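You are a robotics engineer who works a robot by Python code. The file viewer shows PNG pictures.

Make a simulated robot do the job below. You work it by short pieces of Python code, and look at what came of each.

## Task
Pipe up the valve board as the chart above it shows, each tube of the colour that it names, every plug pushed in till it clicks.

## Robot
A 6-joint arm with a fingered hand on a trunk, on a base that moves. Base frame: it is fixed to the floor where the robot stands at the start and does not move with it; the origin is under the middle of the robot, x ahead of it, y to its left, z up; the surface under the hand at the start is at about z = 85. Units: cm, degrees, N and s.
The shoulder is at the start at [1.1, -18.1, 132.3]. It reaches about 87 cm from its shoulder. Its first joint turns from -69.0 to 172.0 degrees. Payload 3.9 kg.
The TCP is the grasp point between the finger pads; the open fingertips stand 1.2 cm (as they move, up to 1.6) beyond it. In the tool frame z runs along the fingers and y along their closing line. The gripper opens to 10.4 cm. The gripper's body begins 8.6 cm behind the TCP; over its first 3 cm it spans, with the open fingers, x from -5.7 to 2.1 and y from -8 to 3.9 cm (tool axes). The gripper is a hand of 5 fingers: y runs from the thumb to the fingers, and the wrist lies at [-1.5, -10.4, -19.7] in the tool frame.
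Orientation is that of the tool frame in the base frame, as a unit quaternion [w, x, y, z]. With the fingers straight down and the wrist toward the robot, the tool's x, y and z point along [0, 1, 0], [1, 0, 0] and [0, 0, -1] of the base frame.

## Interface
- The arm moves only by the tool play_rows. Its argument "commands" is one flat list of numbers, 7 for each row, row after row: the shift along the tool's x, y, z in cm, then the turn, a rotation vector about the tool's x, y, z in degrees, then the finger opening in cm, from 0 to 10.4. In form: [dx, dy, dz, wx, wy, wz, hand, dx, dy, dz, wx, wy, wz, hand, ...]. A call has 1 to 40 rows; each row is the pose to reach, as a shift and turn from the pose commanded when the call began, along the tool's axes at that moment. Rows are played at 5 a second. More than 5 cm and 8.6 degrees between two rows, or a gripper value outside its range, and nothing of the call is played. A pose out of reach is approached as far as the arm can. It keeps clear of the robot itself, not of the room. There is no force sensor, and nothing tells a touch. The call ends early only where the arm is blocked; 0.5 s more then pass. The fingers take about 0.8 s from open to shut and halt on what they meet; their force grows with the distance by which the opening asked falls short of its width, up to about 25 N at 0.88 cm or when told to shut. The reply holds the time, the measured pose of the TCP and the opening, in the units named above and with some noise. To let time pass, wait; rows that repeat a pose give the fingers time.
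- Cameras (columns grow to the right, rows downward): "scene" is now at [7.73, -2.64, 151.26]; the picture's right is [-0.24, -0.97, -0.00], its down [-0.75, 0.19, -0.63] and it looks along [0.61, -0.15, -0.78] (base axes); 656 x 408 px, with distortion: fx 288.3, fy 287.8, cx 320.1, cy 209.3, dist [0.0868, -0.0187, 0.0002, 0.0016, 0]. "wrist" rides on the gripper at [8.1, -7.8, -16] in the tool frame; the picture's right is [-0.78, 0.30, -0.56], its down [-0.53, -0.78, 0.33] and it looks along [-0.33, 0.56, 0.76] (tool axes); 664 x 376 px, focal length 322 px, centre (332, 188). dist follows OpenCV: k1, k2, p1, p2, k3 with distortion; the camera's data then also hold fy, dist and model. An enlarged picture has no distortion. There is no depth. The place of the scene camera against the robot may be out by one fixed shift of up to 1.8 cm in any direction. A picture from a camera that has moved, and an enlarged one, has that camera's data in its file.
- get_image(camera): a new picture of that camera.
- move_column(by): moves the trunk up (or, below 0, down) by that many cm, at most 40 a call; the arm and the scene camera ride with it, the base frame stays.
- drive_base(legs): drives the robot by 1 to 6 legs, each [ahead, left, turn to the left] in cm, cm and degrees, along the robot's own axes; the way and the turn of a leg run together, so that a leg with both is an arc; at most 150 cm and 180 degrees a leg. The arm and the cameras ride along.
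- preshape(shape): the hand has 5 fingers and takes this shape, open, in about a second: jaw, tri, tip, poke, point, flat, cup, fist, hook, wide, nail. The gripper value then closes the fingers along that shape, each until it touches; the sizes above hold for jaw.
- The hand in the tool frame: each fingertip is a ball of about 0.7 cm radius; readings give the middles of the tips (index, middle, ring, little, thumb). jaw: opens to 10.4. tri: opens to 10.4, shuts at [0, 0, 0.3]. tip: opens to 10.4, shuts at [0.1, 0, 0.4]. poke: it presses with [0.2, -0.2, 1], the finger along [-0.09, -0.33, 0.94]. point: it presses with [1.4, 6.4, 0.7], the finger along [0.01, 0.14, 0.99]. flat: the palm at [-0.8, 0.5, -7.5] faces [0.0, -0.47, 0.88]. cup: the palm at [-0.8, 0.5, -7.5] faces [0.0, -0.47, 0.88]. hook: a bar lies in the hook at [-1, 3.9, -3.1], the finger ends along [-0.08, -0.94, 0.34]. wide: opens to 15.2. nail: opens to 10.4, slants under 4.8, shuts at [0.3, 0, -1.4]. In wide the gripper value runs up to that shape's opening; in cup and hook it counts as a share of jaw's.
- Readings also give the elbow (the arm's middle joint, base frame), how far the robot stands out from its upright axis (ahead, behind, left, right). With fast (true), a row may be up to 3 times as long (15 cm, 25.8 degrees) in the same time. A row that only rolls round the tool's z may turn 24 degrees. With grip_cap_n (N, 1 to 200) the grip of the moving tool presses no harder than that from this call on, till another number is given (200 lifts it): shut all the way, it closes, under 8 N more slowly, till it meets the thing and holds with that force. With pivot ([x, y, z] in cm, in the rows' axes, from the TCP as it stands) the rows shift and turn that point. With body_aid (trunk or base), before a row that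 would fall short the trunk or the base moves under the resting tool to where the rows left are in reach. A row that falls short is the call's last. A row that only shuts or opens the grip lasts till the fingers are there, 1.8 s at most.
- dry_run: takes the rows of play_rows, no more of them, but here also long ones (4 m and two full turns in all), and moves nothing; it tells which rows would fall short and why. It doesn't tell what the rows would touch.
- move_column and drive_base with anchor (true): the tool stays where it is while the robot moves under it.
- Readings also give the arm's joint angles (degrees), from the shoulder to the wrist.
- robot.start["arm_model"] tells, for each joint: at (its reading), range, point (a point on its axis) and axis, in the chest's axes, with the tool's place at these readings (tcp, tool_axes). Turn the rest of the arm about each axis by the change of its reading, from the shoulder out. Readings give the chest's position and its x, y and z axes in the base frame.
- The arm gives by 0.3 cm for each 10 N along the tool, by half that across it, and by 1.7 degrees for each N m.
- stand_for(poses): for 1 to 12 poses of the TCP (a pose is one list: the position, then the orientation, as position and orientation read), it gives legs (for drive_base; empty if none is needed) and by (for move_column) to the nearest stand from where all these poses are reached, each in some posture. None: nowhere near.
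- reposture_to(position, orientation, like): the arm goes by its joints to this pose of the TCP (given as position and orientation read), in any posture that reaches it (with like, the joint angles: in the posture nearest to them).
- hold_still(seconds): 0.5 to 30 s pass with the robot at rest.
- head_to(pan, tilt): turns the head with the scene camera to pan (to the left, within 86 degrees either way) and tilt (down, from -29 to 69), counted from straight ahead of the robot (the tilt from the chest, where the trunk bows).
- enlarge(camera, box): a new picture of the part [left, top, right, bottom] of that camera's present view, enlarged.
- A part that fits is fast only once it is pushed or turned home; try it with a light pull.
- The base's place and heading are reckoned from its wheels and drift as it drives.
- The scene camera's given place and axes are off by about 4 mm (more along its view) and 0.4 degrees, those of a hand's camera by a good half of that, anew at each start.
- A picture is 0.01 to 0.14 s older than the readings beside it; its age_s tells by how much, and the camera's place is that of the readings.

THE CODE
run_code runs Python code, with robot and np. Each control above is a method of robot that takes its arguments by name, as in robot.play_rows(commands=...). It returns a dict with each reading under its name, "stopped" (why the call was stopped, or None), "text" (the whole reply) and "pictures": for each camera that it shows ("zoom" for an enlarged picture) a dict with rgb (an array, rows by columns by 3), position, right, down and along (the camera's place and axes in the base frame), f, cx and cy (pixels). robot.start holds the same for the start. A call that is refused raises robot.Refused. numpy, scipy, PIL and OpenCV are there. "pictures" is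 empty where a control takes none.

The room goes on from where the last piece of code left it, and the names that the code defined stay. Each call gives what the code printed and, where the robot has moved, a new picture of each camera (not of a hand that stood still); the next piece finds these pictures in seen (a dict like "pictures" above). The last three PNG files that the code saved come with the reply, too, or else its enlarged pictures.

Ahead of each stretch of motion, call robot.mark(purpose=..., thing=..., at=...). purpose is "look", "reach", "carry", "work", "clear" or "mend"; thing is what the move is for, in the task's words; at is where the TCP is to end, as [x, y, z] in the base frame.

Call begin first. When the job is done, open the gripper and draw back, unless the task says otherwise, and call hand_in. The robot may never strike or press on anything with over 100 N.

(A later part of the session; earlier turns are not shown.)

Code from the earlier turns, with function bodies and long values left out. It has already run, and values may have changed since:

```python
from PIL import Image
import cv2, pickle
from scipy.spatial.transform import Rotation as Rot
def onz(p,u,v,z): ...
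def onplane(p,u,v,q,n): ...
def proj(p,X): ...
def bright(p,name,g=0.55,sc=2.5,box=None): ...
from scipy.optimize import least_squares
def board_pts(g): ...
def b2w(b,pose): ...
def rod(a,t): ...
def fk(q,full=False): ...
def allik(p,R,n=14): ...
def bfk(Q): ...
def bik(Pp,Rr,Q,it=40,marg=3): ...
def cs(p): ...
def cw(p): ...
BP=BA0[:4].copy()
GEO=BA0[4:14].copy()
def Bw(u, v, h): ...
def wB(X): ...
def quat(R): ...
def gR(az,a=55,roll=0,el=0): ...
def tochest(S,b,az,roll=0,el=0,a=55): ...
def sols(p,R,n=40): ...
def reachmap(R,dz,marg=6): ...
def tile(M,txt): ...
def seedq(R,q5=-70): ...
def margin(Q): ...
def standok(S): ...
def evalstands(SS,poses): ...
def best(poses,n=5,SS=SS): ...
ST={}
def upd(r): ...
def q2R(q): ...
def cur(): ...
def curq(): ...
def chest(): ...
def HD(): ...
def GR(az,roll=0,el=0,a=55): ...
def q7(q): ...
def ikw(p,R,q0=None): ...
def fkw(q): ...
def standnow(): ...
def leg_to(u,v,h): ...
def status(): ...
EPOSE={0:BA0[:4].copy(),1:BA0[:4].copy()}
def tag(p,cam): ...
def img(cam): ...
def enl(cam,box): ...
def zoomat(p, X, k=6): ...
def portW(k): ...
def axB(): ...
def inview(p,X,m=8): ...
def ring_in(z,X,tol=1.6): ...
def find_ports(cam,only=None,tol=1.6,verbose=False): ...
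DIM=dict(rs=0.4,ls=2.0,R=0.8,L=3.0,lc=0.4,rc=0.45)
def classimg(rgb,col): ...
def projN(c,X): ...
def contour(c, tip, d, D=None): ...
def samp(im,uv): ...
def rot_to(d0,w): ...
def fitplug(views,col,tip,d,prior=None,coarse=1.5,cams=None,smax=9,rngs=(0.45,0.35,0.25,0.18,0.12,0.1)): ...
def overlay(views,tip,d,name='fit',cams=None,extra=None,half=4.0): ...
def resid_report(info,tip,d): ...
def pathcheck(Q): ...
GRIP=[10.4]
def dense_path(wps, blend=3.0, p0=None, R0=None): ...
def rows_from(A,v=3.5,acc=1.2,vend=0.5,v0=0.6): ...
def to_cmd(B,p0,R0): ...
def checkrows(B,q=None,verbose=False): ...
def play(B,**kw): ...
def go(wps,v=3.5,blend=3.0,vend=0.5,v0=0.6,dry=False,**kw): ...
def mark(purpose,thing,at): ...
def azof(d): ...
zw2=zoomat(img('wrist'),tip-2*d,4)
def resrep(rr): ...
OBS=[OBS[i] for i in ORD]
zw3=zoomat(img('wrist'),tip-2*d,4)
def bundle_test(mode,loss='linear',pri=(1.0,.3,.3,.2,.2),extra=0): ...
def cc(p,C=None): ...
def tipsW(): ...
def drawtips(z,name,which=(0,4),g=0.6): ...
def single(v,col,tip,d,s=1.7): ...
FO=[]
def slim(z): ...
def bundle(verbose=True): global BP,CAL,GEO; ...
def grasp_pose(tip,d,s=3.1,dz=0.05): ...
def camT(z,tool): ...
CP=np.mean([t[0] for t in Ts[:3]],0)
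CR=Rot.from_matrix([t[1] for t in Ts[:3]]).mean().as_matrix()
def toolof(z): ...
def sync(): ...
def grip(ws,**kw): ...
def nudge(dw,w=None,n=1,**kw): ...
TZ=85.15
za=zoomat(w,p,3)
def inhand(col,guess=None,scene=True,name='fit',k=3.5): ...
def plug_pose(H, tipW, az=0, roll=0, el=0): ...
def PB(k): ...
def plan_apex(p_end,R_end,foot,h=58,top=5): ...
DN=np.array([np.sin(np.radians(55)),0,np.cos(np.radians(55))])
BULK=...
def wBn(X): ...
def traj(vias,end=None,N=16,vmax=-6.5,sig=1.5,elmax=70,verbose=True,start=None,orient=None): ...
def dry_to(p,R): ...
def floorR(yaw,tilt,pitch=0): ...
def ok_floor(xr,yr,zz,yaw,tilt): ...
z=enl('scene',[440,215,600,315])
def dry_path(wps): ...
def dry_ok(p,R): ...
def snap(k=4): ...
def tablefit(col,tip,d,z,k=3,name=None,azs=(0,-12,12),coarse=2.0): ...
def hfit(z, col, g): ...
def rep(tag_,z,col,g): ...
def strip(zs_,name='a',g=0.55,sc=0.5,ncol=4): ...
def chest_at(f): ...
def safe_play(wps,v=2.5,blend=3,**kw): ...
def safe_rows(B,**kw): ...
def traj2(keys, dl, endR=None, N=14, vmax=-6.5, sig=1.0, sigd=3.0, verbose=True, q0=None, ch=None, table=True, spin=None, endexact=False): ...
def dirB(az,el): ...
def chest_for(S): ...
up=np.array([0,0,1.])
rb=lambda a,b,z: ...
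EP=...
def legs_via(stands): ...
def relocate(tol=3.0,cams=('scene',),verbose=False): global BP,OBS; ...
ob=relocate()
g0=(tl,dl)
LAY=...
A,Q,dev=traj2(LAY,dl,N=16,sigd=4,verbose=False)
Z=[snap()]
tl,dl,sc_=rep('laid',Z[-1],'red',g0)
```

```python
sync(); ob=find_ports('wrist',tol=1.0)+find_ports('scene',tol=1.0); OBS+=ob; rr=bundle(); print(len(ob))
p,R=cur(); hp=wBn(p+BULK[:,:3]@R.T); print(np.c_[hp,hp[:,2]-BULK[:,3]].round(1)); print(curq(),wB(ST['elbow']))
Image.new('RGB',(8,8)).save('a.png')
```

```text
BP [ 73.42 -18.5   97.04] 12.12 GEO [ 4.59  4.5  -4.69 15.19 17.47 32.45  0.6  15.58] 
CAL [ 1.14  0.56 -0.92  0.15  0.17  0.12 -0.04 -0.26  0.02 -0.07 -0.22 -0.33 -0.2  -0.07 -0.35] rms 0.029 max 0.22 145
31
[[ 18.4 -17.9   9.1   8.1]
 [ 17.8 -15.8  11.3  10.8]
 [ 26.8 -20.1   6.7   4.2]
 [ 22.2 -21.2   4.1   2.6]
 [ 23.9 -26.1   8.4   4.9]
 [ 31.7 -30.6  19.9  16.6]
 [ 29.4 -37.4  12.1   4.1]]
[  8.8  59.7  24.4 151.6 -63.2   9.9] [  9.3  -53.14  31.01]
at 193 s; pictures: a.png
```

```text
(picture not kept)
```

```python
mark('clear','red tube',p-7*R[:,2]+[0,0,6])
safe_play([(p-1.0*R[:,2],R,4.0),(p-6*R[:,2]+[0,0,2],R,4.0),(p-8*R[:,2]+[0,0,9],R,4.0)],v=1.5,blend=1.5); status()
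s=img('scene'); z=enl('scene',[230,190,656,340]); bright(z,'a',g=0.7,sc=1.4)
```

```text
Traceback (most recent call last):
  File "code80", line 3, in <module>
    safe_play([(p-1.0*R[:,2],R,4.0),(p-6*R[:,2]+[0,0,2],R,4.0),(p-8*R[:,2]+[0,0,9],R,4.0)],v=1.5,blend=1.5); status()
    ~~~~~~~~~^^^^^^^^^^^^^^^^^^^^^^^^^^^^^^^^^^^^^^^^^^^^^^^^^^^^^^^^^^^^^^^^^^^^^^^^^^^^^^^^^^^^^^^^^^^^^^
  File "code72", line 3, in safe_play
    B=rows_from(dense_path(wps,blend),v=v); return safe_rows(B,**kw)
                                                   ~~~~~~~~~^^^^^^^^
  File "code72", line 6, in safe_rows
    if 'would fall short' in t: raise RuntimeError(t[:400])
                                ^^^^^^^^^^^^^^^^^^^^^^^^^^^
RuntimeError: would fall short: row 2, 3, 4, 5, 6, 7, 8, 11 (row 2: the arm is stretched; short by 0.7 cm and 0.0 degrees; the last pose is in reach with the trunk moved by -5.0 cm; with body_aid the robot looks for a place from which the rows are in reach)
fingertips at the last pose, as now bent (base frame): [[58.1, -48.2, 103.0], [57.1, -47.6, 101.6], [52.5, -53.1, 100.6], [51.6, -53.3, 99.6], [55.7, -47.3,
at 193 s; pictures: scene, wrist
```

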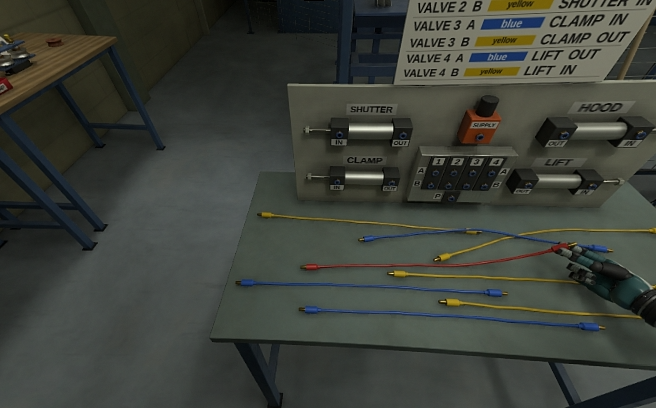

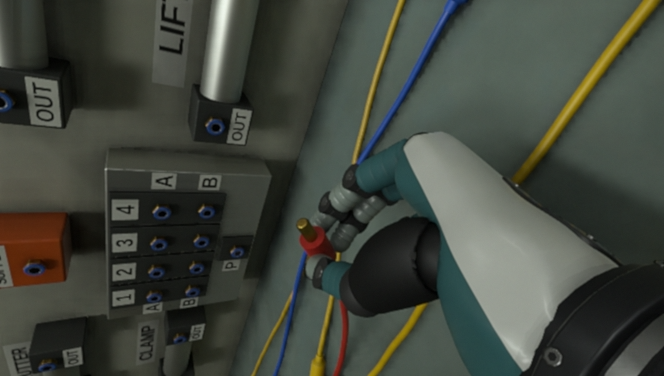

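```python
U,V,Wv=axB()
safe_play([(p-0.7*V,R,4.0),(p-6*V+[0,0,1.5],R,4.0),(p-7*V-2*U+[0,0,9],R,4.0)],v=1.5,blend=1.5); status()
s=img('scene'); z=enl('scene',[230,190,656,340]); bright(z,'a',g=0.7,sc=1.4)
```

```text
Traceback (most recent call last):
  File "code81", line 3, in <module>
    safe_play([(p-0.7*V,R,4.0),(p-6*V+[0,0,1.5],R,4.0),(p-7*V-2*U+[0,0,9],R,4.0)],v=1.5,blend=1.5); status()
    ~~~~~~~~~^^^^^^^^^^^^^^^^^^^^^^^^^^^^^^^^^^^^^^^^^^^^^^^^^^^^^^^^^^^^^^^^^^^^^^^^^^^^^^^^^^^^^
  File "code72", line 3, in safe_play
    B=rows_from(dense_path(wps,blend),v=v); return safe_rows(B,**kw)
                                                   ~~~~~~~~~^^^^^^^^
  File "code72", line 6, in safe_rows
    if 'would fall short' in t: raise RuntimeError(t[:400])
                                ^^^^^^^^^^^^^^^^^^^^^^^^^^^
RuntimeError: would fall short: row 4, 5, 6, 7, 8, 9, 10, 11 (row 4: joint 4 at its end (1 is at the shoulder); short by 1.7 cm and 0.0 degrees; no clear posture reaches the last pose from here; it does with the base -10.0 cm ahead and 0.0 to the left; it does with the tool turned by [13.0, -6.0, 3.0] degrees about the base axes; with body_aid the robot looks for a place from which the rows are in reach)
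finger
at 193 s; pictures: scene, wrist
```

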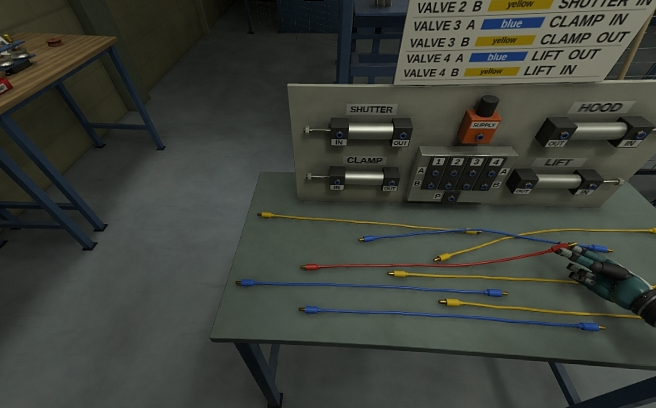

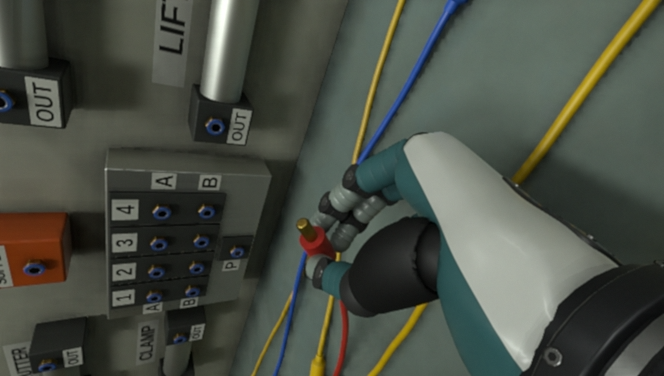

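```python
A=traj([p-5*V+[0,0,2],p-8*V-6*U+[0,0,12]],None,N=8,sig=0.7,verbose=True,orient=(GR(60),25))
B=rows_from(A,v=1.8,acc=0.5); B[:,7]=4.5; B=np.vstack([np.r_[A[0,:7],4.5],B])
safe_rows(B); status()
s=img('scene'); z=enl('scene',[230,190,656,340]); bright(z,'a',g=0.7,sc=1.4)
```

```text
[ 19. -18.   9.] az 15 el 47 roll 32 [ 15.  59.  18. 147. -67.   9.] maxv -15.3
[ 18. -22.  11.] az 39 el 39 roll 29 [  4.  66.  30. 144. -70.   7.] maxv -19.1
[ 17. -24.  14.] az 56 el 32 roll 28 [ -2.  72.  39. 143. -75.   4.] maxv -19.2
[ 15. -25.  18.] az 69 el 28 roll 27 [ -5.  78.  47. 143. -79.   2.] maxv -18.6
[ 13. -26.  21.] az 81 el 25 roll 26 [ -7.  83.  54. 143. -83.   0.] maxv -18.1
20 rows; err uvh [-0.02 -0.13  0.01] ang 0.21 w 4.55 tcp [ 12.71 -26.09  21.05]
t 199.6 tcp B [ 12.71 -26.09  21.05] q [-11.1  85.6  54.8 147.2 -81.5  -0.9] w 4.55 stand [-34.71 -71.09  14.68 132.23]
at 200 s; pictures: scene, wrist, a.png
```

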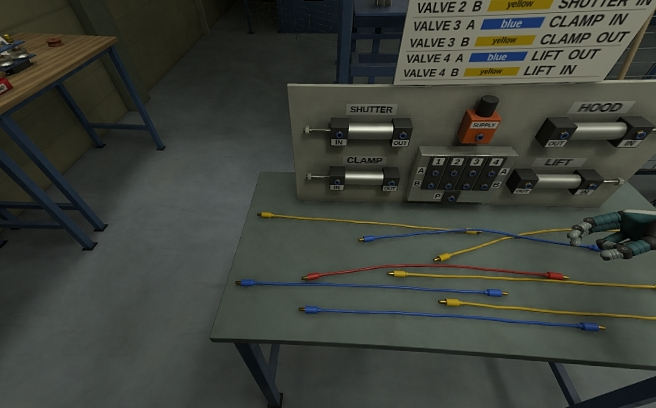

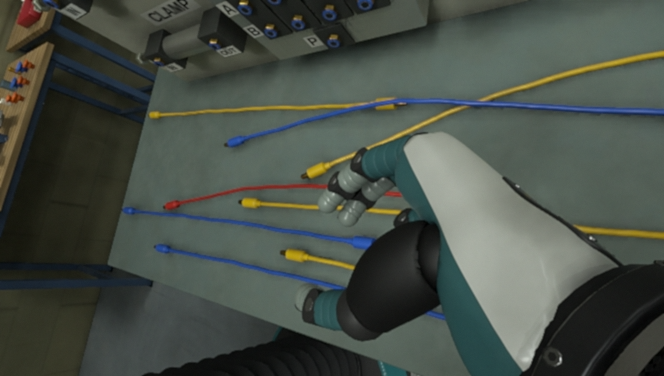

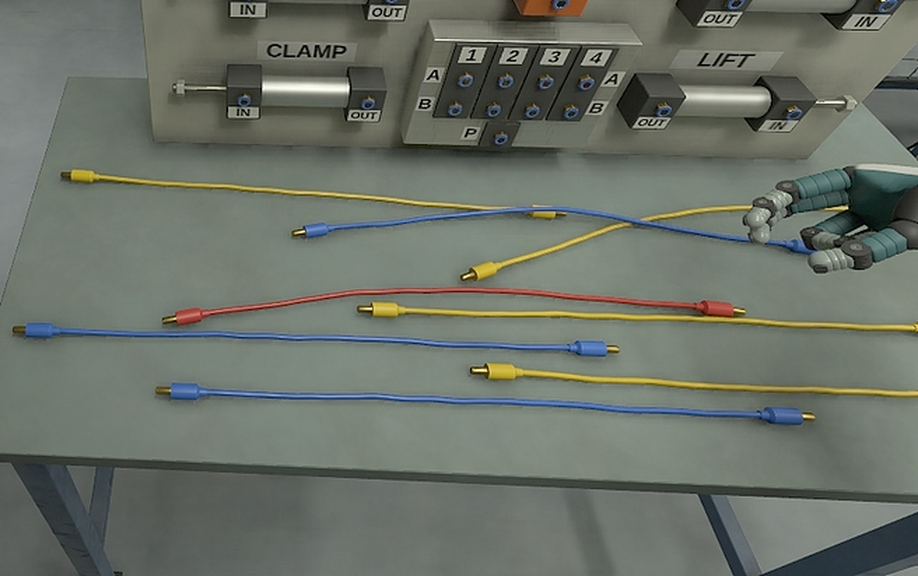

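```python
s=img('scene'); ZP=TZ+.77
def scenefit(col,px_tip,px_back,s=None,name=None,z=None):
    s=s or img('scene'); z=z or ZP; t=onz(cc(s),*px_tip,z); d=t-onz(cc(s),*px_back,z); d/=np.linalg.norm(d); zs=zoomat(s,t-2.5*d,6); bestf=None
    for da in (0,-12,12):
        dd=Rot.from_euler('z',da,degrees=True).apply(d)
        t_,d_,info=fitplug([zs],col,t+2.5*(dd-d),dd,prior=lambda t,e:[(t[2]-z)/0.01,e[2]/0.005],coarse=1.5); sc_=(np.abs(info['rr'])<0.05).sum()/info['n'][0][1]
        if bestf is None or sc_>bestf[0]: bestf=(sc_,t_,d_)
        if sc_>0.8: break
    print('plug',wB(bestf[1]),'az',round(azof(bestf[2]),1),'score',round(bestf[0],2))
    if name: overlay([zs],bestf[1],bestf[2],name,half=6)
    return bestf[1],bestf[2],zs
FT,FD,zs=scenefit('red',(302,278),(320,274),s,'fit')
a=zs['rgb'].astype(float); m=(a[...,2]>1.5*a[...,0])&(a[...,2]>70); ys,xs_=np.nonzero(m); pts=np.array([onz(cc(zs),u,v,TZ+.3) for u,v in zip(xs_[::20],ys[::20])])
Gp=FT-3*FD; n_=np.cross(FD,[0,0,1]); rel=np.c_[(pts-Gp)@FD,(pts-Gp)@n_]; near=rel[(abs(rel[:,0])<0.7)&(abs(rel[:,1])<5)]; print('blue lateral',near[:,1].mean())
for S in [tuple(standnow()),(-42,-70,18,132),(-46,-70,18,132),(-46,-71,18,128)]:
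    M,QQ=evalstands([S],[((wB(Gp)[0],wB(Gp)[1],1),azof(FD)),((wB(Gp)[0],wB(Gp)[1],8),azof(FD)),((0,-9,7),0),((0,-1,7),0)]); print(np.round(S),M.ravel().round(0),QQ[0].round(0))
```

```text
plug [-41.01 -23.66   0.77] az 103.7 score 0.8
blue lateral -1.9578234486954544
[-35. -71.  15. 132.] [19. 18. 41. 33.] [[  3.  -4. 101.  27. -65.  10.]]
[-42 -70  18 132] [35. 25. 43. 38.] [[ -5.  15. 109.  40. -60.  17.]]
[-46 -70  18 132] [35. 24. 47. 33.] [[ -8.  24. 109.  47. -55.  18.]]
[-46 -71  18 128] [30. 21. 42. 37.] [[ -7.  27. 114.  47. -59.  24.]]
at 200 s; pictures: fit.png
```

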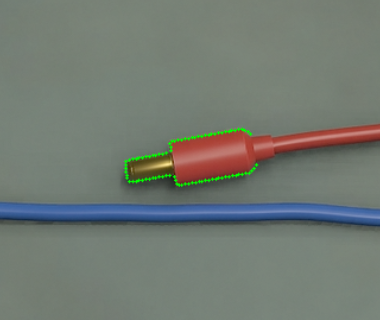

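```python
def drive(*stands,reloc=True,head=None):
    global EP
    r=upd(robot.drive_base(legs=legs_via(stands))); EP+=1; EPOSE[EP]=BP.copy()
    if head: upd(robot.head_to(pan=head[0],tilt=head[1]))
    sync()
    if reloc: relocate()
    print('stand',standnow())
mark('reach','red tube plug',Gp); bT=wB(FT); azT=azof(FD)
drive((-42,-70.5,18)); r=upd(robot.preshape(shape='tip')); GRIP[0]=10.4; sync()
FT=Bw(*bT); FD=dirB(azT,0); tcp,Rg=grasp_pose(FT,FD,s=3.0); U,V,Wv=axB()
A=traj([Bw(-15,-22,17),tcp+[0,0,9]+4*U],(tcp+[0,0,4],Rg),N=14,verbose=False); A[:,7]=np.interp(np.linspace(0,1,len(A)),[0,0.6,1],[10.4,3.4,3.4])
B=rows_from(A,v=3.5); print(checkrows(B)); safe_rows(B)
FT,FD,_=tablefit('red',FT,FD,ZP,name='fit')
```

```text
shift [-0.04 -0.1 ] -0.04 n 16 res 0.02
stand [-41.8  -70.53  17.83 132.08]
{'margin': 20.9, 'maxstep': 9.3, 'arm_clear': 18.5, 'q': array([ -4.,  15., 115.,  38., -66.,  22.])}
16 rows; err uvh [-0.03  0.04  0.21] ang 0.2 w 3.36 tcp [-37.94 -22.87   5.31]
plug [-40.85 -23.67   0.77] az 103.1 score 0.59
at 206 s; pictures: scene, wrist, fit.png
```

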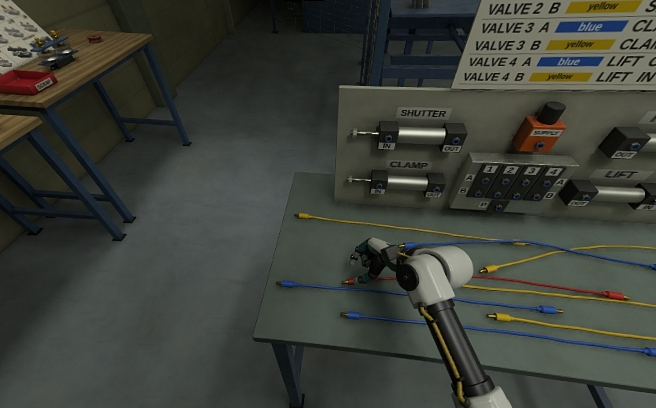

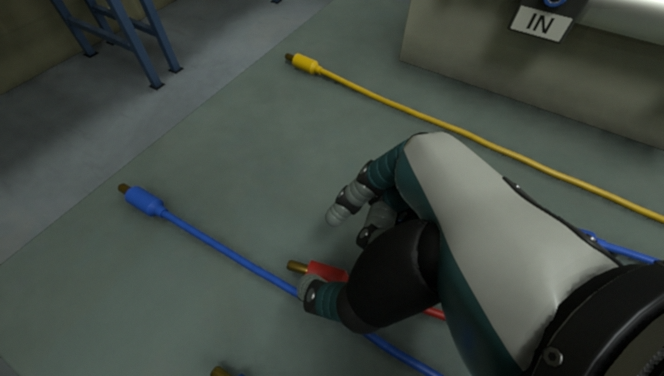

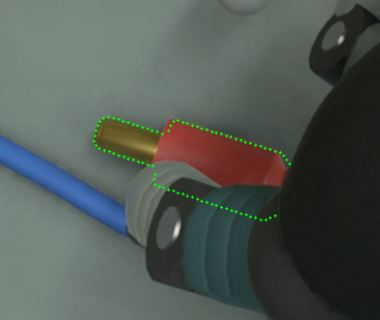

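```python
tcp,Rg=grasp_pose(FT,FD,s=3.0,dz=0.08); yv=Rg[:,1]; Rg2=GR(azof(FD)-5)
safe_play([(tcp+0.3*yv+[0,0,0.85],Rg),(tcp+1.7*yv+[0,0,0.7],Rg2),(tcp+1.85*yv,Rg2)],v=0.9,blend=0.4)
FT,FD,_=tablefit('red',FT+0.9*yv,dirB(azof(FD)-5,0),ZP,name='fit'); p,R=cur(); print('mid in tool',R.T@(FT-3*FD-p),'dir',R.T@FD,tipsW()[[0,4],2]-TZ,ST['fingertips'])
```

```text
8 rows; err uvh [ 0.16  0.3  -0.01] ang 0.2 w 3.36 tcp [-38.   -20.84   1.12]
plug [-41.34 -22.36   0.77] az 99.6 score 0.71
mid in tool [ 0.09 -0.88  0.42] dir [ 0.82 -0.03  0.57] [0.68 0.85] [[-0.01, 2.42, 0.44], [-0.88, -0.35, -4.75], [-2.45, -0.68, -5.51], [-3.73, -0.87, -6.18], [-0.01, -2.53, 0.25]]
at 209 s; pictures: scene, wrist, fit.png
```

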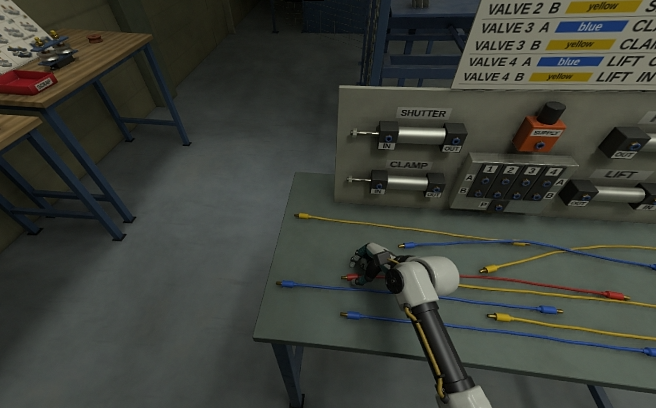

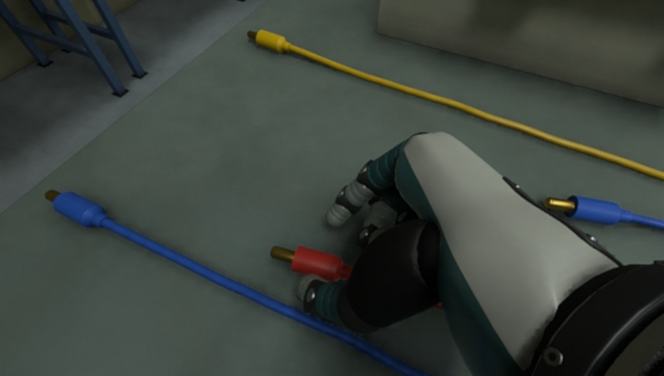

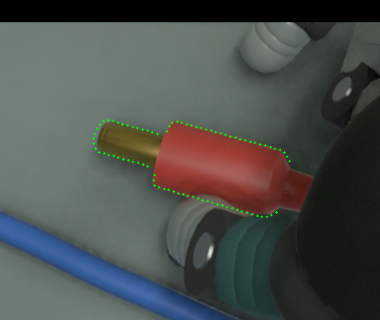

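```python
g55=(np.array([0.05,0,0.35])+3*DN,DN.copy())
r=grip([0],grip_cap_n=5); Z=[snap()]; rep('closed',Z[-1],'red',g55)
mark('carry','red tube plug',portW('P'))
nudge([0,0,1.6],n=2); Z.append(snap()); tl,dl,sc_=rep('lifted',Z[-1],'red',g55)
for cap in (10,16,25):
    if sc_<0.5: break
    r=grip([0]*6,grip_cap_n=cap); Z.append(snap()); tl,dl,sc_=rep(f'cap{cap}',Z[-1],'red',g55)
strip(Z,sc=0.7,ncol=3)
```

```text
closed t 209.8 mid [0.02 0.02 0.79] a 49.5 yaw 2.8 sc 0.77 w 0.52 [ 0.08  1.1   0.55 -0.88 -0.35 -4.75  0.15 -1.58  0.4 ]
lifted t 210.7 mid [-0.01  0.04  0.64] a 51.9 yaw 1.7 sc 0.76 w 1.15 [ 0.11  1.06  0.37 -1.   -0.36 -5.33 -0.07 -1.63  0.25]
cap10 t 212.0 mid [0.01 0.05 0.69] a 52.6 yaw 2.6 sc 0.77 w 1.08 [ 0.11  1.06  0.37 -0.81 -0.33 -5.54  0.05 -1.55  0.28]
cap16 t 213.3 mid [0.   0.04 0.69] a 52.7 yaw 2.3 sc 0.75 w 1.04 [ 0.09  1.03  0.45 -0.79 -0.32 -5.78  0.07 -1.54  0.3 ]
cap25 t 214.6 mid [0.08 0.03 0.59] a 52.2 yaw 1.4 sc 0.74 w 0.9 [ 0.17  0.98  0.42 -0.79 -0.32 -5.78  0.11 -1.4   0.31]
at 215 s; pictures: scene, wrist, a.png
```

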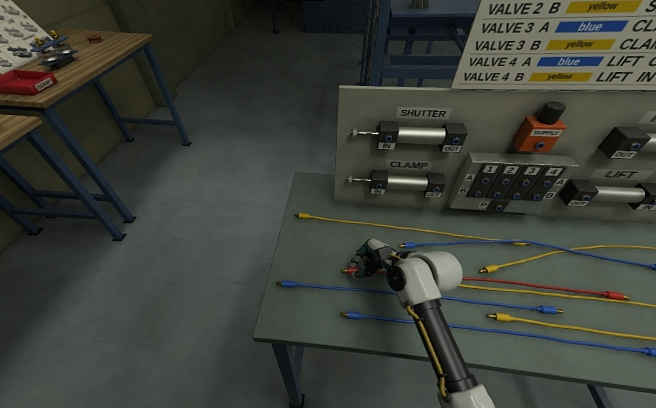

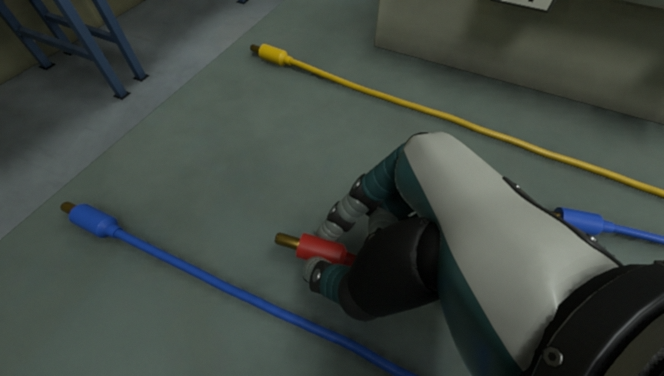

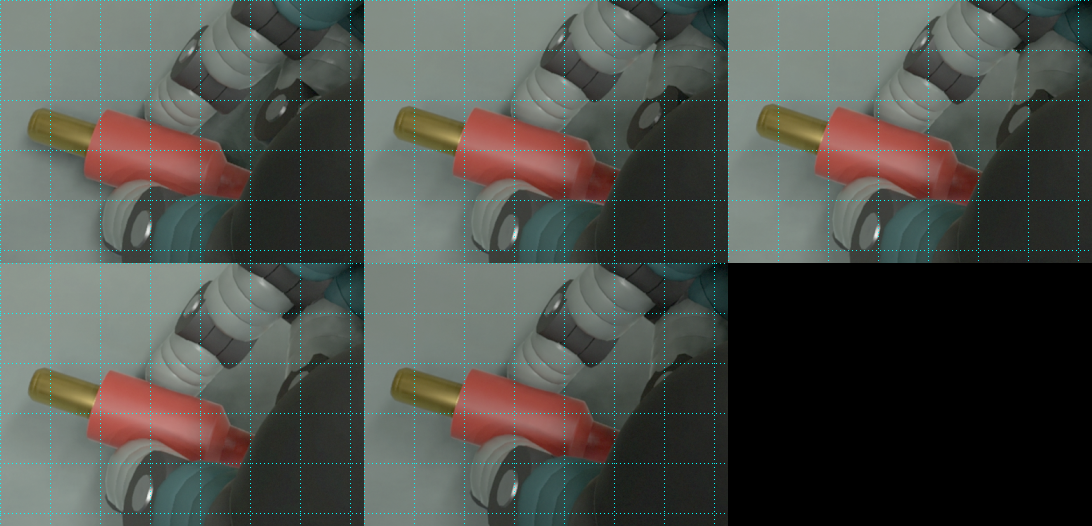

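```python
g0=(tl,dl); Z=[Z[-1]]
for i in range(3):
    nudge([0,0,5],n=3); Z.append(snap()); tl,dl,sc_=rep(f'h{5*i+7}',Z[-1],'red',g0)
    if sc_<0.5 or np.degrees(np.arccos(min(1,dl@g0[1])))>9: break
else:
    upd(robot.hold_still(seconds=3)); Z.append(snap()); tl,dl,sc_=rep('later',Z[-1],'red',g0)
strip(Z,sc=0.7,ncol=3)
```

```text
h7 t 215.6 mid [0.06 0.07 0.66] a 53.5 yaw 1.3 sc 0.74 w 0.91 [ 0.17  0.98  0.42 -0.79 -0.32 -5.78  0.11 -1.4   0.31]
h12 t 216.8 mid [0.1  0.07 0.67] a 55.1 yaw 2.9 sc 0.75 w 0.91 [ 0.17  0.98  0.42 -0.79 -0.32 -5.78  0.14 -1.57  0.28]
h17 t 218.2 mid [0.1  0.07 0.67] a 55.9 yaw 3.0 sc 0.75 w 0.91 [ 0.17  0.98  0.42 -0.79 -0.32 -5.78  0.14 -1.57  0.28]
later t 221.4 mid [0.1  0.07 0.67] a 55.9 yaw 3.0 sc 0.75 w 0.91 [ 0.17  0.98  0.42 -0.79 -0.32 -5.78  0.14 -1.57  0.28]
at 221 s; pictures: scene, wrist, a.png
```

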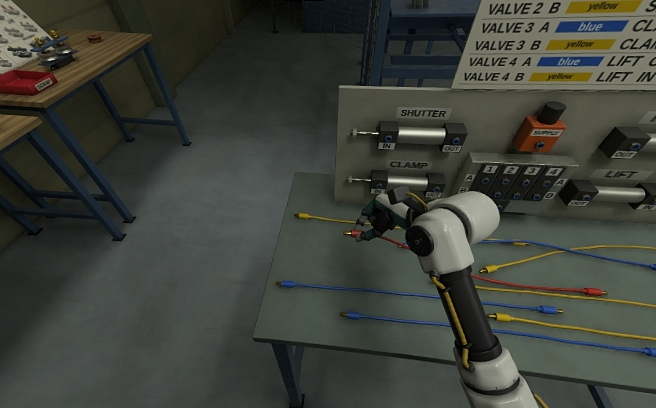

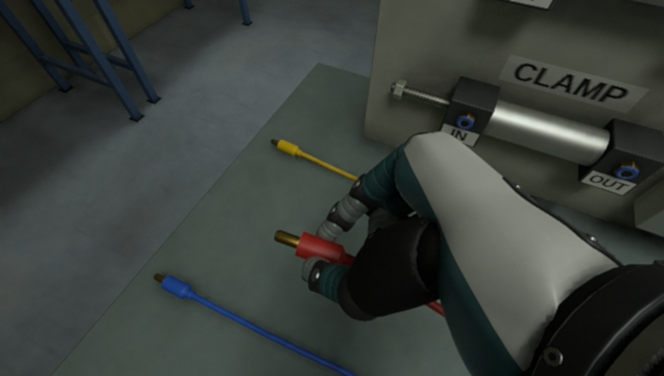

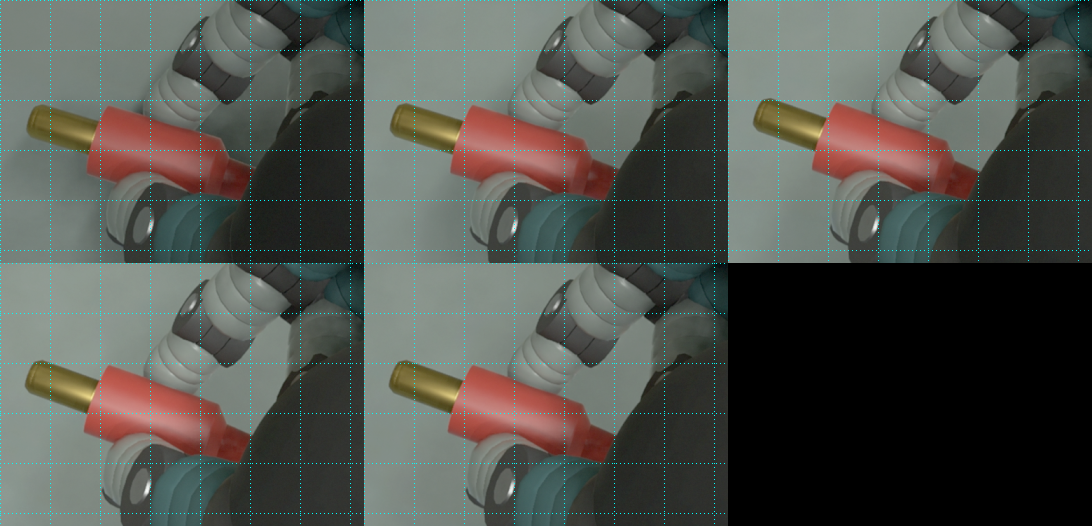

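```python
H=(tl,dl); U,V,Wv=axB()
UP=[(Bw(-42,-19,36),dirB(100,40)),(Bw(-48,-16,55),dirB(100,62)),(Bw(-51,-16,63.5),dirB(90,70))]
A1,Q1,dev=traj2(UP,dl,N=10,sigd=10)
pe,Re=plug_pose(H,portW('P')-6*V+[0,0,0.5]); print(wB(pe))
DOWN=[(Bw(-46,-16,60),dirB(60,75)),(Bw(-32,-15,50),dirB(0,65)),(Bw(-17,-14,34),dirB(-15,45)),(Bw(-5,-13,18),dirB(-10,20)),(pe,dirB(0,0))]
A2,Q2,dev=traj2(DOWN,dl,q0=Q1[-1],endR=Re,endexact=True,N=14,sigd=14)
```

```text
[-38. -21.  18.] az 95 el 1 dev 0 zaz 99 [  6.  19. 127.  35. -82.  40.] maxv -14.0
[-40. -19.  27.] az 97 el 15 dev 6 zaz 100 [ 13.  29. 128.  52. -77.  54.] maxv -12.0
[-43. -19.  36.] az 97 el 30 dev 11 zaz 101 [ 22.  33. 128.  64. -71.  66.] maxv -11.0
[-45. -17.  45.] az 98 el 46 dev 5 zaz 103 [ 31.  30. 124.  71. -67.  75.] maxv -10.0
[-48. -16.  54.] az 99 el 61 dev 1 zaz 107 [ 41.  23. 117.  73. -64.  82.] maxv -8.0
[-51. -16.  63.] az 101 el 74 dev 5 zaz 113 [ 52.  14. 110.  75. -62.  87.] maxv -7.0
[-0.04 -9.46  8.2 ]
[-51. -16.  63.] az 101 el 74 dev 0 zaz 113 [ 52.  14. 110.  75. -62.  87.] maxv -7.0
[-42. -15.  57.] az 66 el 53 dev 24 zaz 97 [ 47.  35. 121.  72. -74. 108.] maxv -9.0
[-33. -14.  51.] az 44 el 33 dev 42 zaz 79 [ 41.  51. 127.  67. -86. 125.] maxv -11.0
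[-25. -13.  43.] az 24 el 17 dev 47 zaz 61 [ 32.  57. 129.  58. -97. 136.] maxv -10.0
[-18. -13.  35.] az 8 el 8 dev 43 zaz 42 [  19.   58.  129.   41. -103.  142.] maxv -9.0
[-11. -13.  26.] az -2 el 6 dev 29 zaz 25 [   7.   54.  123.   22. -102.  141.] maxv -9.0
[ -5. -12.  17.] az -5 el 3 dev 16 zaz 11 [  1.  46. 109.   5. -92. 133.] maxv -8.0
[-0. -9.  8.] az 0 el 0 dev 0 zaz 3 [  5.  37.  86.  -9. -73. 121.] maxv -6.0
at 221 s; pictures: none, as the robot has not moved
```

```python
def tiny(): Image.new('RGB',(4,4)).save('a.png')
safe_rows(rows_from(A1,v=3.0,acc=0.25,v0=1.2,vend=0.3)); Z=[snap()]; tl,dl,sc_=rep('apex',Z[-1],'red',H); strip(Z,sc=0.6)
```

```text
26 rows; err uvh [-0.23 -0.27 -0.08] ang 0.5 w 0.92 tcp [-50.99 -16.43  63.24]
apex t 227.6 mid [0.1  0.04 0.63] a 55.5 yaw 1.5 sc 0.75 w 0.92 [ 0.17  0.98  0.42 -0.79 -0.32 -5.78  0.05 -1.4   0.31]
at 228 s; pictures: scene, wrist, a.png
```

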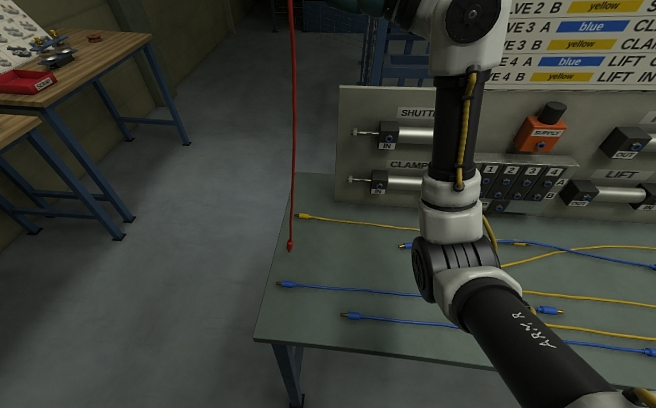

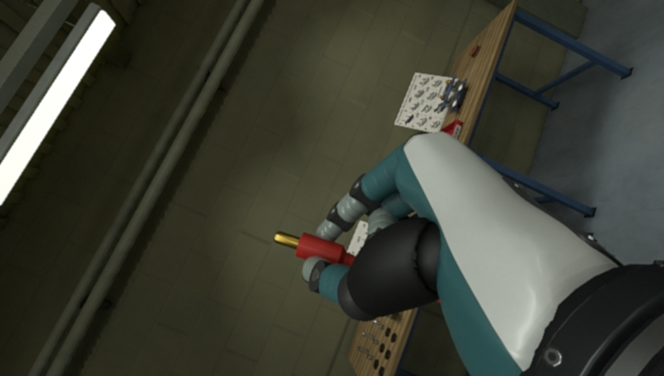

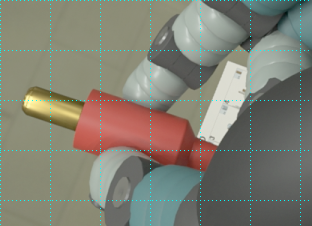

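```python
H=(tl,dl); sync(); s=img('scene'); Z=[snap()]; tl,dl,sc_=rep('apex',Z[-1],'red',H); assert sc_>0.5
pe,Re=plug_pose(H,portW('P')-6*V+[0,0,0.5])
DOWN=[(Bw(-45,-16,60.5),dirB(70,72)),(Bw(-31,-15,50),dirB(20,55)),(Bw(-17,-14,34),dirB(-10,35)),(Bw(-5,-13,18),dirB(-10,15)),(pe,dirB(0,0))]
A2,Q2,dev=traj2(DOWN,dl,endR=Re,endexact=True,N=14,sigd=9,verbose=False); print(dev.round(0))
B=rows_from(A2,v=3.0,acc=0.5,v0=0.4); print(len(B),checkrows(B)); safe_rows(B)
Z.append(snap()); tl,dl,sc_=rep('pre',Z[-1],'red',H); strip(Z,sc=0.6)
```

```text
apex t 227.6 mid [0.12 0.03 0.68] a 57.2 yaw 3.8 sc 0.75 w 0.92 [ 0.17  0.98  0.42 -0.79 -0.32 -5.78  0.05 -1.4   0.31]
[ 0.  7. 15. 21. 25. 28. 31. 30. 27. 21. 16. 11.  7.  3.  3.]
34 {'margin': 11.8, 'maxstep': 5.9, 'arm_clear': 21.9, 'q': array([  5.,  36.,  86., -10., -74., 122.])}
34 rows; err uvh [ 0.09  0.02 -0.07] ang 0.19 w 0.88 tcp [ 0.05 -9.42  8.09]
pre t 241.4 mid [-0.09  0.1   1.1 ] a 75.3 yaw 0.2 sc 0.74 w 0.88 [ 0.12  0.87  0.39 -0.79 -0.32 -5.78  0.18 -1.31  0.29]
at 242 s; pictures: scene, wrist, a.png
```

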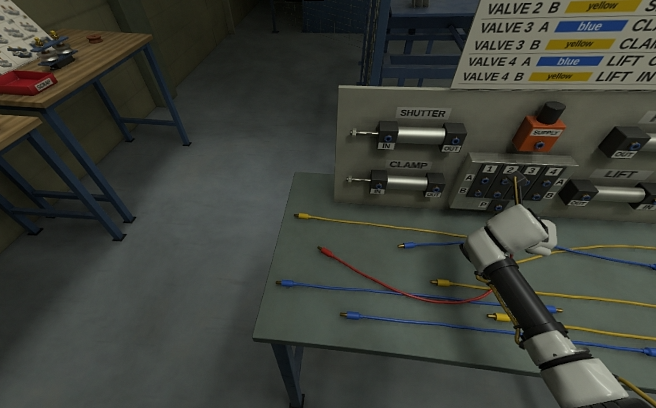

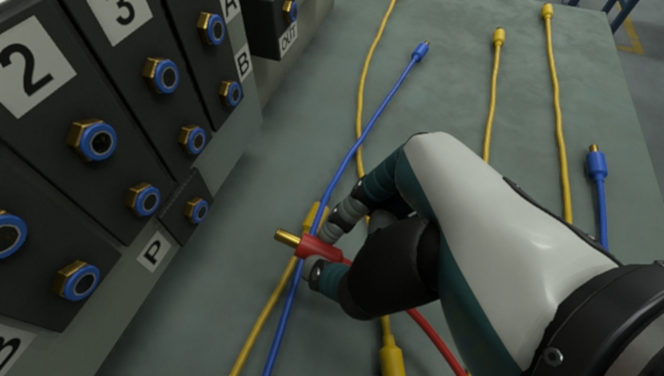

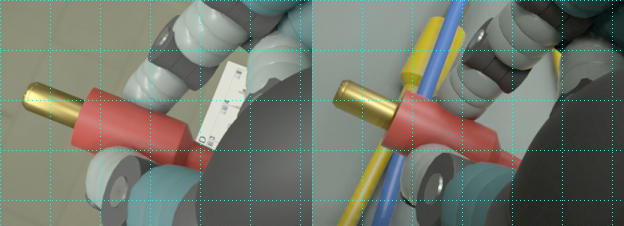

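```python
w=sync(); z=snap(); p,R=cur(); tl,dl,sc_=rep('now',z,'red',(tl,dl)); overlay([z],p+R@tl,R@dl,'fit',half=3.2)
ob=find_ports('wrist',tol=1.0); OBS+=ob; rr=bundle(); print([(o[1],r_.round(2).tolist()) for o,r_ in zip(ob,rr[len(OBS)-len(ob):len(OBS)])])
print('tip B',wB(p+R@tl),'el',np.degrees(np.arcsin((R@dl)[2])),'az',azof(R@dl),'P',PB('P'))
s=img('scene'); zz=enl('scene',[450,150,600,270]); bright(zz,'b',g=0.6,sc=1)
zp=zoomat(w,portW('P'),5); bright(zp,'c',g=0.6,sc=0.8)
```

```text
now t 241.4 mid [-0.12  0.13  1.17] a 77.3 yaw -0.8 sc 0.74 w 0.88 [ 0.12  0.87  0.39 -0.79 -0.32 -5.78  0.18 -1.31  0.29]
BP [ 73.34 -18.66  97.06] 12.07 GEO [ 4.59  4.49 -4.69 15.16 17.45 32.42  0.59 15.57] 
CAL [ 1.12  0.5  -0.94  0.16  0.17  0.11 -0.05 -0.26  0.02 -0.07 -0.11 -0.36 -0.17 -0.07 -0.31] rms 0.029 max 0.26 170
[('1B', [0.01, 0.04]), ('P', [0.01, 0.03]), ('2A', [-0.01, 0.04]), ('2B', [-0.0, 0.04]), ('3A', [-0.01, 0.03]), ('3B', [-0.0, 0.03]), ('4B', [-0.0, 0.01]), ('4A', [-0.0, 0.02]), ('LIFT_OUT', [0.04, -0.02])]
tip B [-0.04 -5.77  8.2 ] el 21.93012230457133 az 2.1989632239434647 P [0.   0.   7.22]
at 242 s; pictures: fit.png, b.png, c.png
```

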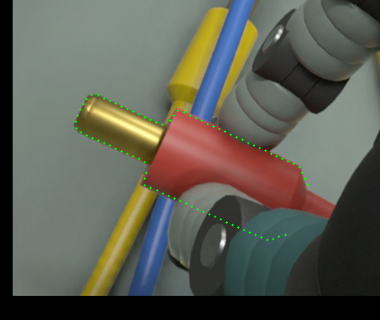

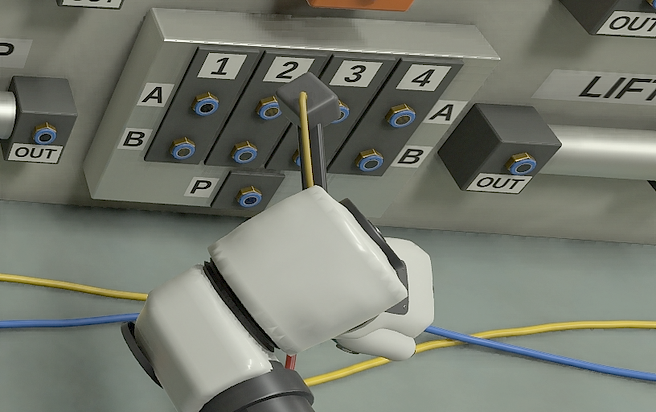

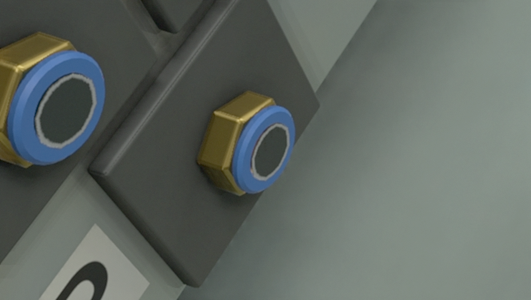

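```python
H=(tl,dl); s=img('scene'); cs_=cc(s)
print('manifold top edge',[wB(onplane(cc(zz),*uv,Bw(0,1.8,0),V)).round(1) for uv in [(141,38),(500,58)]], 'board foot',wB(onz(cc(zz),60,200,TZ)).round(1),wB(onz(cc(zz),600,240,TZ)).round(1))
OCC=np.array([[0,-1.6,0.2,0.95],[0,-2.6,-2.5,1.1],[-0.3,-3.4,-5.5,1.7],[-1,-3.5,-8.5,2.2],[0,1.6,0.3,.8],[0,3.2,-2,.9],[0.5,3.3,-5,1.1],[0.5,1.5,-8,2.0],[-1.5,-2,-11,3.5],[-1.5,-6,-14,4.2],[8.6,-8.6,-17.2,2.4],[4.5,-9,-17,1.5],[-1.5,-10.4,-19.7,7.0]])
def vis(p,R,X,cam,q=None):
    d=cam-X; d/=np.linalg.norm(d); S=p+OCC[:,:3]@R.T; r=list(OCC[:,3])
    if q is not None:
        c,C=chest(); jp=c+fk(q,True)[2]@C.T; ax=fk(q,True)[3]@C.T; w0=jp[3]+ax[3]*((jp[4]-jp[3])@ax[3])
        S=np.vstack([S,[w0,w0-7*ax[3],w0-14*ax[3],jp[2]]]); r+=[6,4,4.5,6]
    t=np.clip((S-X)@d,0.1,None); return float(np.min(np.degrees(np.arctan2(np.linalg.norm(S-X-t[:,None]*d,axis=1)-r,t))))
CAMBOX=np.array([CP+CR@np.array([a,b,c_]) for a in(-2.1,2.1) for b in(-1.7,1.7) for c_ in(0.3,-2.8)])
for ro in (-30,-15,0,20,35,50):
    pe,Re=plug_pose(H,portW('P')-2*V,roll=ro); q,e=ikw(pe,Re); cb=wBn(pe+3.6*V+CAMBOX@Re.T); i=cb[:,1].argmax()
    print(ro,q.round(0),round(e,1),'vis',round(vis(pe,Re,portW('P')-2.4*V,cs_['position'],q)),'cam front',cb[i].round(1),'min h',cb[:,2].min().round(1),'u',cb[:,0].min().round(1),cb[:,0].max().round(1))
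tiny()
```

```text
manifold top edge [array([-12.7,   1.8,  20.9]), array([11.8,  1.8, 20.9])] board foot [-11.8   5.8   0. ] [33.5  5.4  0. ]
-30 [ 35.  19.  40. -54. -78. 112.] 0.0 vis -4 cam front [-17.9   5.9  20.9] min h 17.0 u -19.5 -14.9
-15 [ 34.  23.  51. -34. -81. 103.] 0.0 vis -2 cam front [-13.8   5.9  25.1] min h 21.0 u -15.9 -10.7
0 [ 34.  29.  56. -15. -84.  98.] 0.0 vis -8 cam front [-8.7  5.9 28.1] min h 24.0 u -11.3 -5.8
20 [ 36.  37.  56.  12. -86.  95.] 0.0 vis -2 cam front [-1.   5.9 29.8] min h 26.3 u -4.0 1.4
35 [ 41.  41.  46.  29. -84.  89.] 0.0 vis -1 cam front [ 4.9  5.9 29.3] min h 26.2 u 1.8 6.7
50 [ 52.  43.  26.  40. -81.  77.] 1.1 vis 6 cam front [10.4  5.9 27.3] min h 24.3 u 6.7 12.4
at 242 s; pictures: none, as the robot has not moved
```

```python
def edge_res(z,col,tip,d,prior):
    t_,d_,info=fitplug([z],col,tip,d,prior=prior,coarse=1.0); c,C,tg,sc_,n=info['M'][0]; r=info['rr']
    ax=projN(c,np.array([t_,t_-d_])); ax=(ax[0]-ax[1]);ax/=np.linalg.norm(ax); al=C[:,4:6]@ax; side=C[:,4:6]@[-ax[1],ax[0]]; out={}
    for nm,m in [('stem',(C[:,3]==0)&(abs(al)<.3)),('sl',(C[:,3]==1)&(abs(al)<.2))]:
        a_,b_=r[m&(side>0)],r[m&(side<0)]; out[nm]=(round(-(np.median(a_)+np.median(b_))/2,3),len(a_),len(b_)) if len(a_) and len(b_) else None
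    for nm,m in [('tip',(C[:,3]==0)&(al>.7)),('front',(C[:,3]==1)&(al>.6)),('cone',(C[:,3]==1)&(al<-.4))]: out[nm]=(round(-np.median(r[m]),3),int(m.sum())) if m.any() else None
    return t_,out,round((t_-c['position'])@c['along'],1)
for nm,v,t0_,az_ in [('zw3',zw3,[48.7,11.0,ZP],90),('FO5',FO[5][0],[48.7,11.0,ZP],90),('zw2',zw2,[48.7,11.0,ZP],90),('za',za,None,83)]:
    if t0_ is None: p_,R_=toolof(v); t0_=p_+R_@(np.array([0,0,.35])+3*DN); t0_[2]=ZP
    t_,o,dist=edge_res(v,'red',np.array(t0_),dirB(az_,0),lambda t,e:[(t[2]-ZP)/0.002,e[2]/0.002]); print(nm,dist,{k:(tuple(map(float,x)) if x else x) for k,x in o.items()})
p,R=cur(); z6=zoomat(sync(),p+R@(tl-1.8*dl),5.5)
for yy in (-0.3,-0.1,0.1,0.3):
    t_,o,dist=edge_res(z6,'red',p+R@tl,R@dl,lambda t,e:[((R.T@(t-3*e-p))[1]-yy)/0.002,((R.T@e)[1])/0.05]); print(yy,R.T@(t_-p),{k:(tuple(map(float,x)) if x else x) for k,x in o.items()})
bright(z6,'a',g=0.6,sc=1)
```

```text
zw3 22.8 {'stem': (-0.011, 11.0, 11.0), 'sl': (-0.023, 22.0, 22.0), 'tip': (-0.092, 6.0), 'front': (0.004, 6.0), 'cone': (-0.08, 6.0)}
FO5 22.8 {'stem': (-0.015, 11.0, 12.0), 'sl': (-0.02, 22.0, 21.0), 'tip': (-0.09, 6.0), 'front': (0.008, 6.0), 'cone': (-0.079, 5.0)}
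zw2 29.2 {'stem': (-0.009, 11.0, 11.0), 'sl': (-0.007, 16.0, 6.0), 'tip': (-0.009, 6.0), 'front': (0.093, 4.0), 'cone': None}
za 20.3 {'stem': (-0.011, 11.0, 11.0), 'sl': (-0.031, 22.0, 13.0), 'tip': (-0.096, 6.0), 'front': (0.002, 5.0), 'cone': (-0.08, 8.0)}
-0.3 [ 3.03 -0.36  0.98] {'stem': (-0.013, 11.0, 10.0), 'sl': (-0.032, 21.0, 5.0), 'tip': (-0.013, 6.0), 'front': (0.023, 5.0), 'cone': (-0.097, 3.0)}
-0.1 [ 2.88 -0.14  1.5 ] {'stem': (-0.004, 11.0, 12.0), 'sl': (-0.013, 20.0, 5.0), 'tip': (-0.015, 5.0), 'front': (0.008, 5.0), 'cone': (-0.08, 4.0)}
0.1 [2.71 0.09 2.04] {'stem': (0.007, 12.0, 12.0), 'sl': (0.002, 21.0, 6.0), 'tip': (-0.004, 5.0), 'front': (-0.002, 5.0), 'cone': (-0.028, 3.0)}
0.3 [2.55 0.29 2.52] {'stem': (0.017, 12.0, 12.0), 'sl': (0.017, 21.0, 6.0), 'tip': (0.015, 5.0), 'front': (-0.018, 5.0), 'cone': (0.01, 4.0)}
at 242 s; pictures: a.png
```

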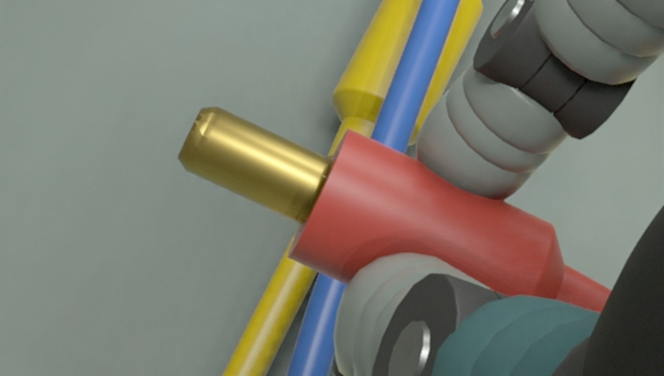

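```python
DIM.update(rs=.37,R=.75,ls=1.6,L=2.52,lc=0.4); ZP=TZ+.75
def refine(views,col,tip,d,prior=None,smax=9,iters=3):
    cams=[cc(v) for v in views]; CI=[classimg(v['rgb'],col) for v in views]; LIN=[cv2.GaussianBlur(v['rgb'].astype(np.float32),(0,0),0.8) for v in views]
    for it in range(iters):
        Ms=[]
        for c,ci,im in zip(cams,CI,LIN):
            C=contour(c,tip,d); C=C[C[:,6]<smax]; uv=projN(c,C[:,:3]); sc_=c['f']/((tip-c['position'])@c['along']); n=C[:,4:6]; tg_=np.c_[-n[:,1],n[:,0]]
            W=max(3.0,0.055*sc_); o=np.linspace(-W,W,25); pts=uv[:,None]+o[None,:,None]*n[:,None]; dd=0.09*sc_*n
            st=np.where(C[:,3]==0,samp(ci[0],(uv-dd)[None])[0]-samp(ci[0],(uv+dd)[None])[0],samp(ci[1],(uv-dd)[None])[0]-samp(ci[1],(uv+dd)[None])[0])
            prof=lambda sh: np.mean([samp(im,pts+sh*n[:,None]+k*tg_[:,None]) for k in (-2,0,2)],0)
            g=np.linalg.norm(prof(0.9)-prof(-0.9),axis=2); gm=g.max(1); am=g.argmax(1)
            w=np.clip(g-0.6*gm[:,None],0,None)*(np.abs(np.arange(25)[None]-am[:,None])<=max(3,int(2.5/W*12))); off=(w*o).sum(1)/(w.sum(1)+1e-9)
            ok=(st>0.3)&(gm>5)&(am>0)&(am<24); Ms.append((c,C[ok],uv[ok]+off[ok,None]*n[ok],sc_,len(C)))
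        e1=np.cross(d,[0.3,0.2,1]);e1/=np.linalg.norm(e1);e2=np.cross(d,e1)
        def f(x):
            Rm=Rot.from_rotvec(x[3]*e1+x[4]*e2).as_matrix()
            return np.concatenate([((projN(c,(C[:,:3]-tip)@Rm.T+tip+x[:3])-tg)*C[:,4:6]).sum(1)/sc_ for c,C,tg,sc_,_ in Ms])
        def F(x):
            r=f(x)/0.012; r=np.sign(r)*np.sqrt(2*np.log1p(r*r/2))
            return np.r_[r*0.55,prior(tip+x[:3],Rot.from_rotvec(x[3]*e1+x[4]*e2).apply(d)) if prior else [],x[:3]/2,x[3:]/0.5]
        x=least_squares(F,np.zeros(5),x_scale=[1,1,1,.3,.3]).x; rr=f(x); tip=tip+x[:3]; d=Rot.from_rotvec(x[3]*e1+x[4]*e2).apply(d)
    return tip,d,dict(n=[(len(m[1]),m[4]) for m in Ms],med=round(float(np.median(np.abs(rr))),4) if len(rr) else 9,M=Ms,rr=rr)
for nm,v,t0_,az_ in [('zw3',zw3,[48.7,11.0,ZP],90),('FO5',FO[5][0],[48.7,11.0,ZP],90),('za',za,None,83)]:
    if t0_ is None: p_,R_=toolof(v); t0_=p_+R_@(np.array([0,0,.35])+3*DN); t0_[2]=ZP
    pr=lambda t,e:[(t[2]-ZP)/0.002,e[2]/0.002]
    t_,d_,_=fitplug([v],'red',np.array(t0_),dirB(az_,0),prior=pr,coarse=1.0); t_,d_,info=refine([v],'red',t_,d_,pr); resid_report(info,t_,d_)
    t2,d2,info=refine([v],'red',t_,d_,None); print(nm,'free: dz tip',round(t2[2]-ZP,2),'mid',round((t2-2*d2)[2]-ZP,2),'el',round(np.degrees(np.arcsin(d2[2])),1),info['n'],info['med'])
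def hfit(z,col,g):
    p,R=toolof(z); t0,d0=g
    pr=lambda t,dd:[((R.T@(t-2.9*dd-p))[1]+0.1)/0.25,((R.T@dd)[1])/0.06]
    t_,d_,info=fitplug([z],col,p+R@t0,R@d0,prior=pr,coarse=0.6); t_,d_,info=refine([z],col,t_,d_,pr)
    return R.T@(t_-p),R.T@d_,(np.abs(info['rr'])<0.035).sum()/info['n'][0][1]
def rep(tag_,z,col,g):
    tl,dl,sc_=hfit(z,col,g); e=tl-[0.08,0,0.35]; s_=e@dl; off=(e-s_*dl)@np.cross(dl,[0,1,0])
    print(tag_,'t',ST['clock'],'tip',tl,'s',round(s_,2),'out',round(off,2),'a',round(np.degrees(np.arctan2(dl[0],dl[2])),1),'yaw',round(np.degrees(np.arcsin(dl[1])),1),'sc',round(sc_,2),'w',ST['grip_width']); return tl,dl,sc_
for z in Z+[z6,snap()]: t_,d_,_=rep('x',z,'red',g55 if z is Z[0] else (tl,dl))
tiny()
```

```text
stem side 22 -0.006; tip 5 0.003; sl side 41 -0.009; front 6 -0.011; cone 6 -0.014; 
zw3 free: dz tip 0.24 mid 0.33 el -2.5 [(72, 84)] 0.0061
stem side 22 -0.006; tip 5 0.002; sl side 34 -0.007; front 6 -0.01; cone 6 -0.02; 
FO5 free: dz tip 0.46 mid 0.58 el -3.4 [(79, 84)] 0.006
stem side 20 -0.006; tip 6 0.005; sl side 30 -0.007; front 5 -0.027; cone 6 -0.012; 
za free: dz tip 0.13 mid 0.22 el -2.6 [(70, 83)] 0.0061
x t 241.4 tip [ 2.92 -0.31  1.23] s 2.84 out -0.79 a 57.5 yaw 4.0 sc 0.67 w 0.88
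x t 241.4 tip [ 3.09 -0.44  0.82] s 3.03 out -0.34 a 74.7 yaw 0.4 sc 0.58 w 0.88
x t 241.4 tip [ 3.16 -0.57  0.53] s 3.11 out -0.16 a 83.8 yaw -3.5 sc 0.62 w 0.88
x t 241.4 tip [ 3.09 -0.44  0.82] s 3.03 out -0.34 a 74.8 yaw 0.4 sc 0.58 w 0.88
at 242 s; pictures: none, as the robot has not moved
```

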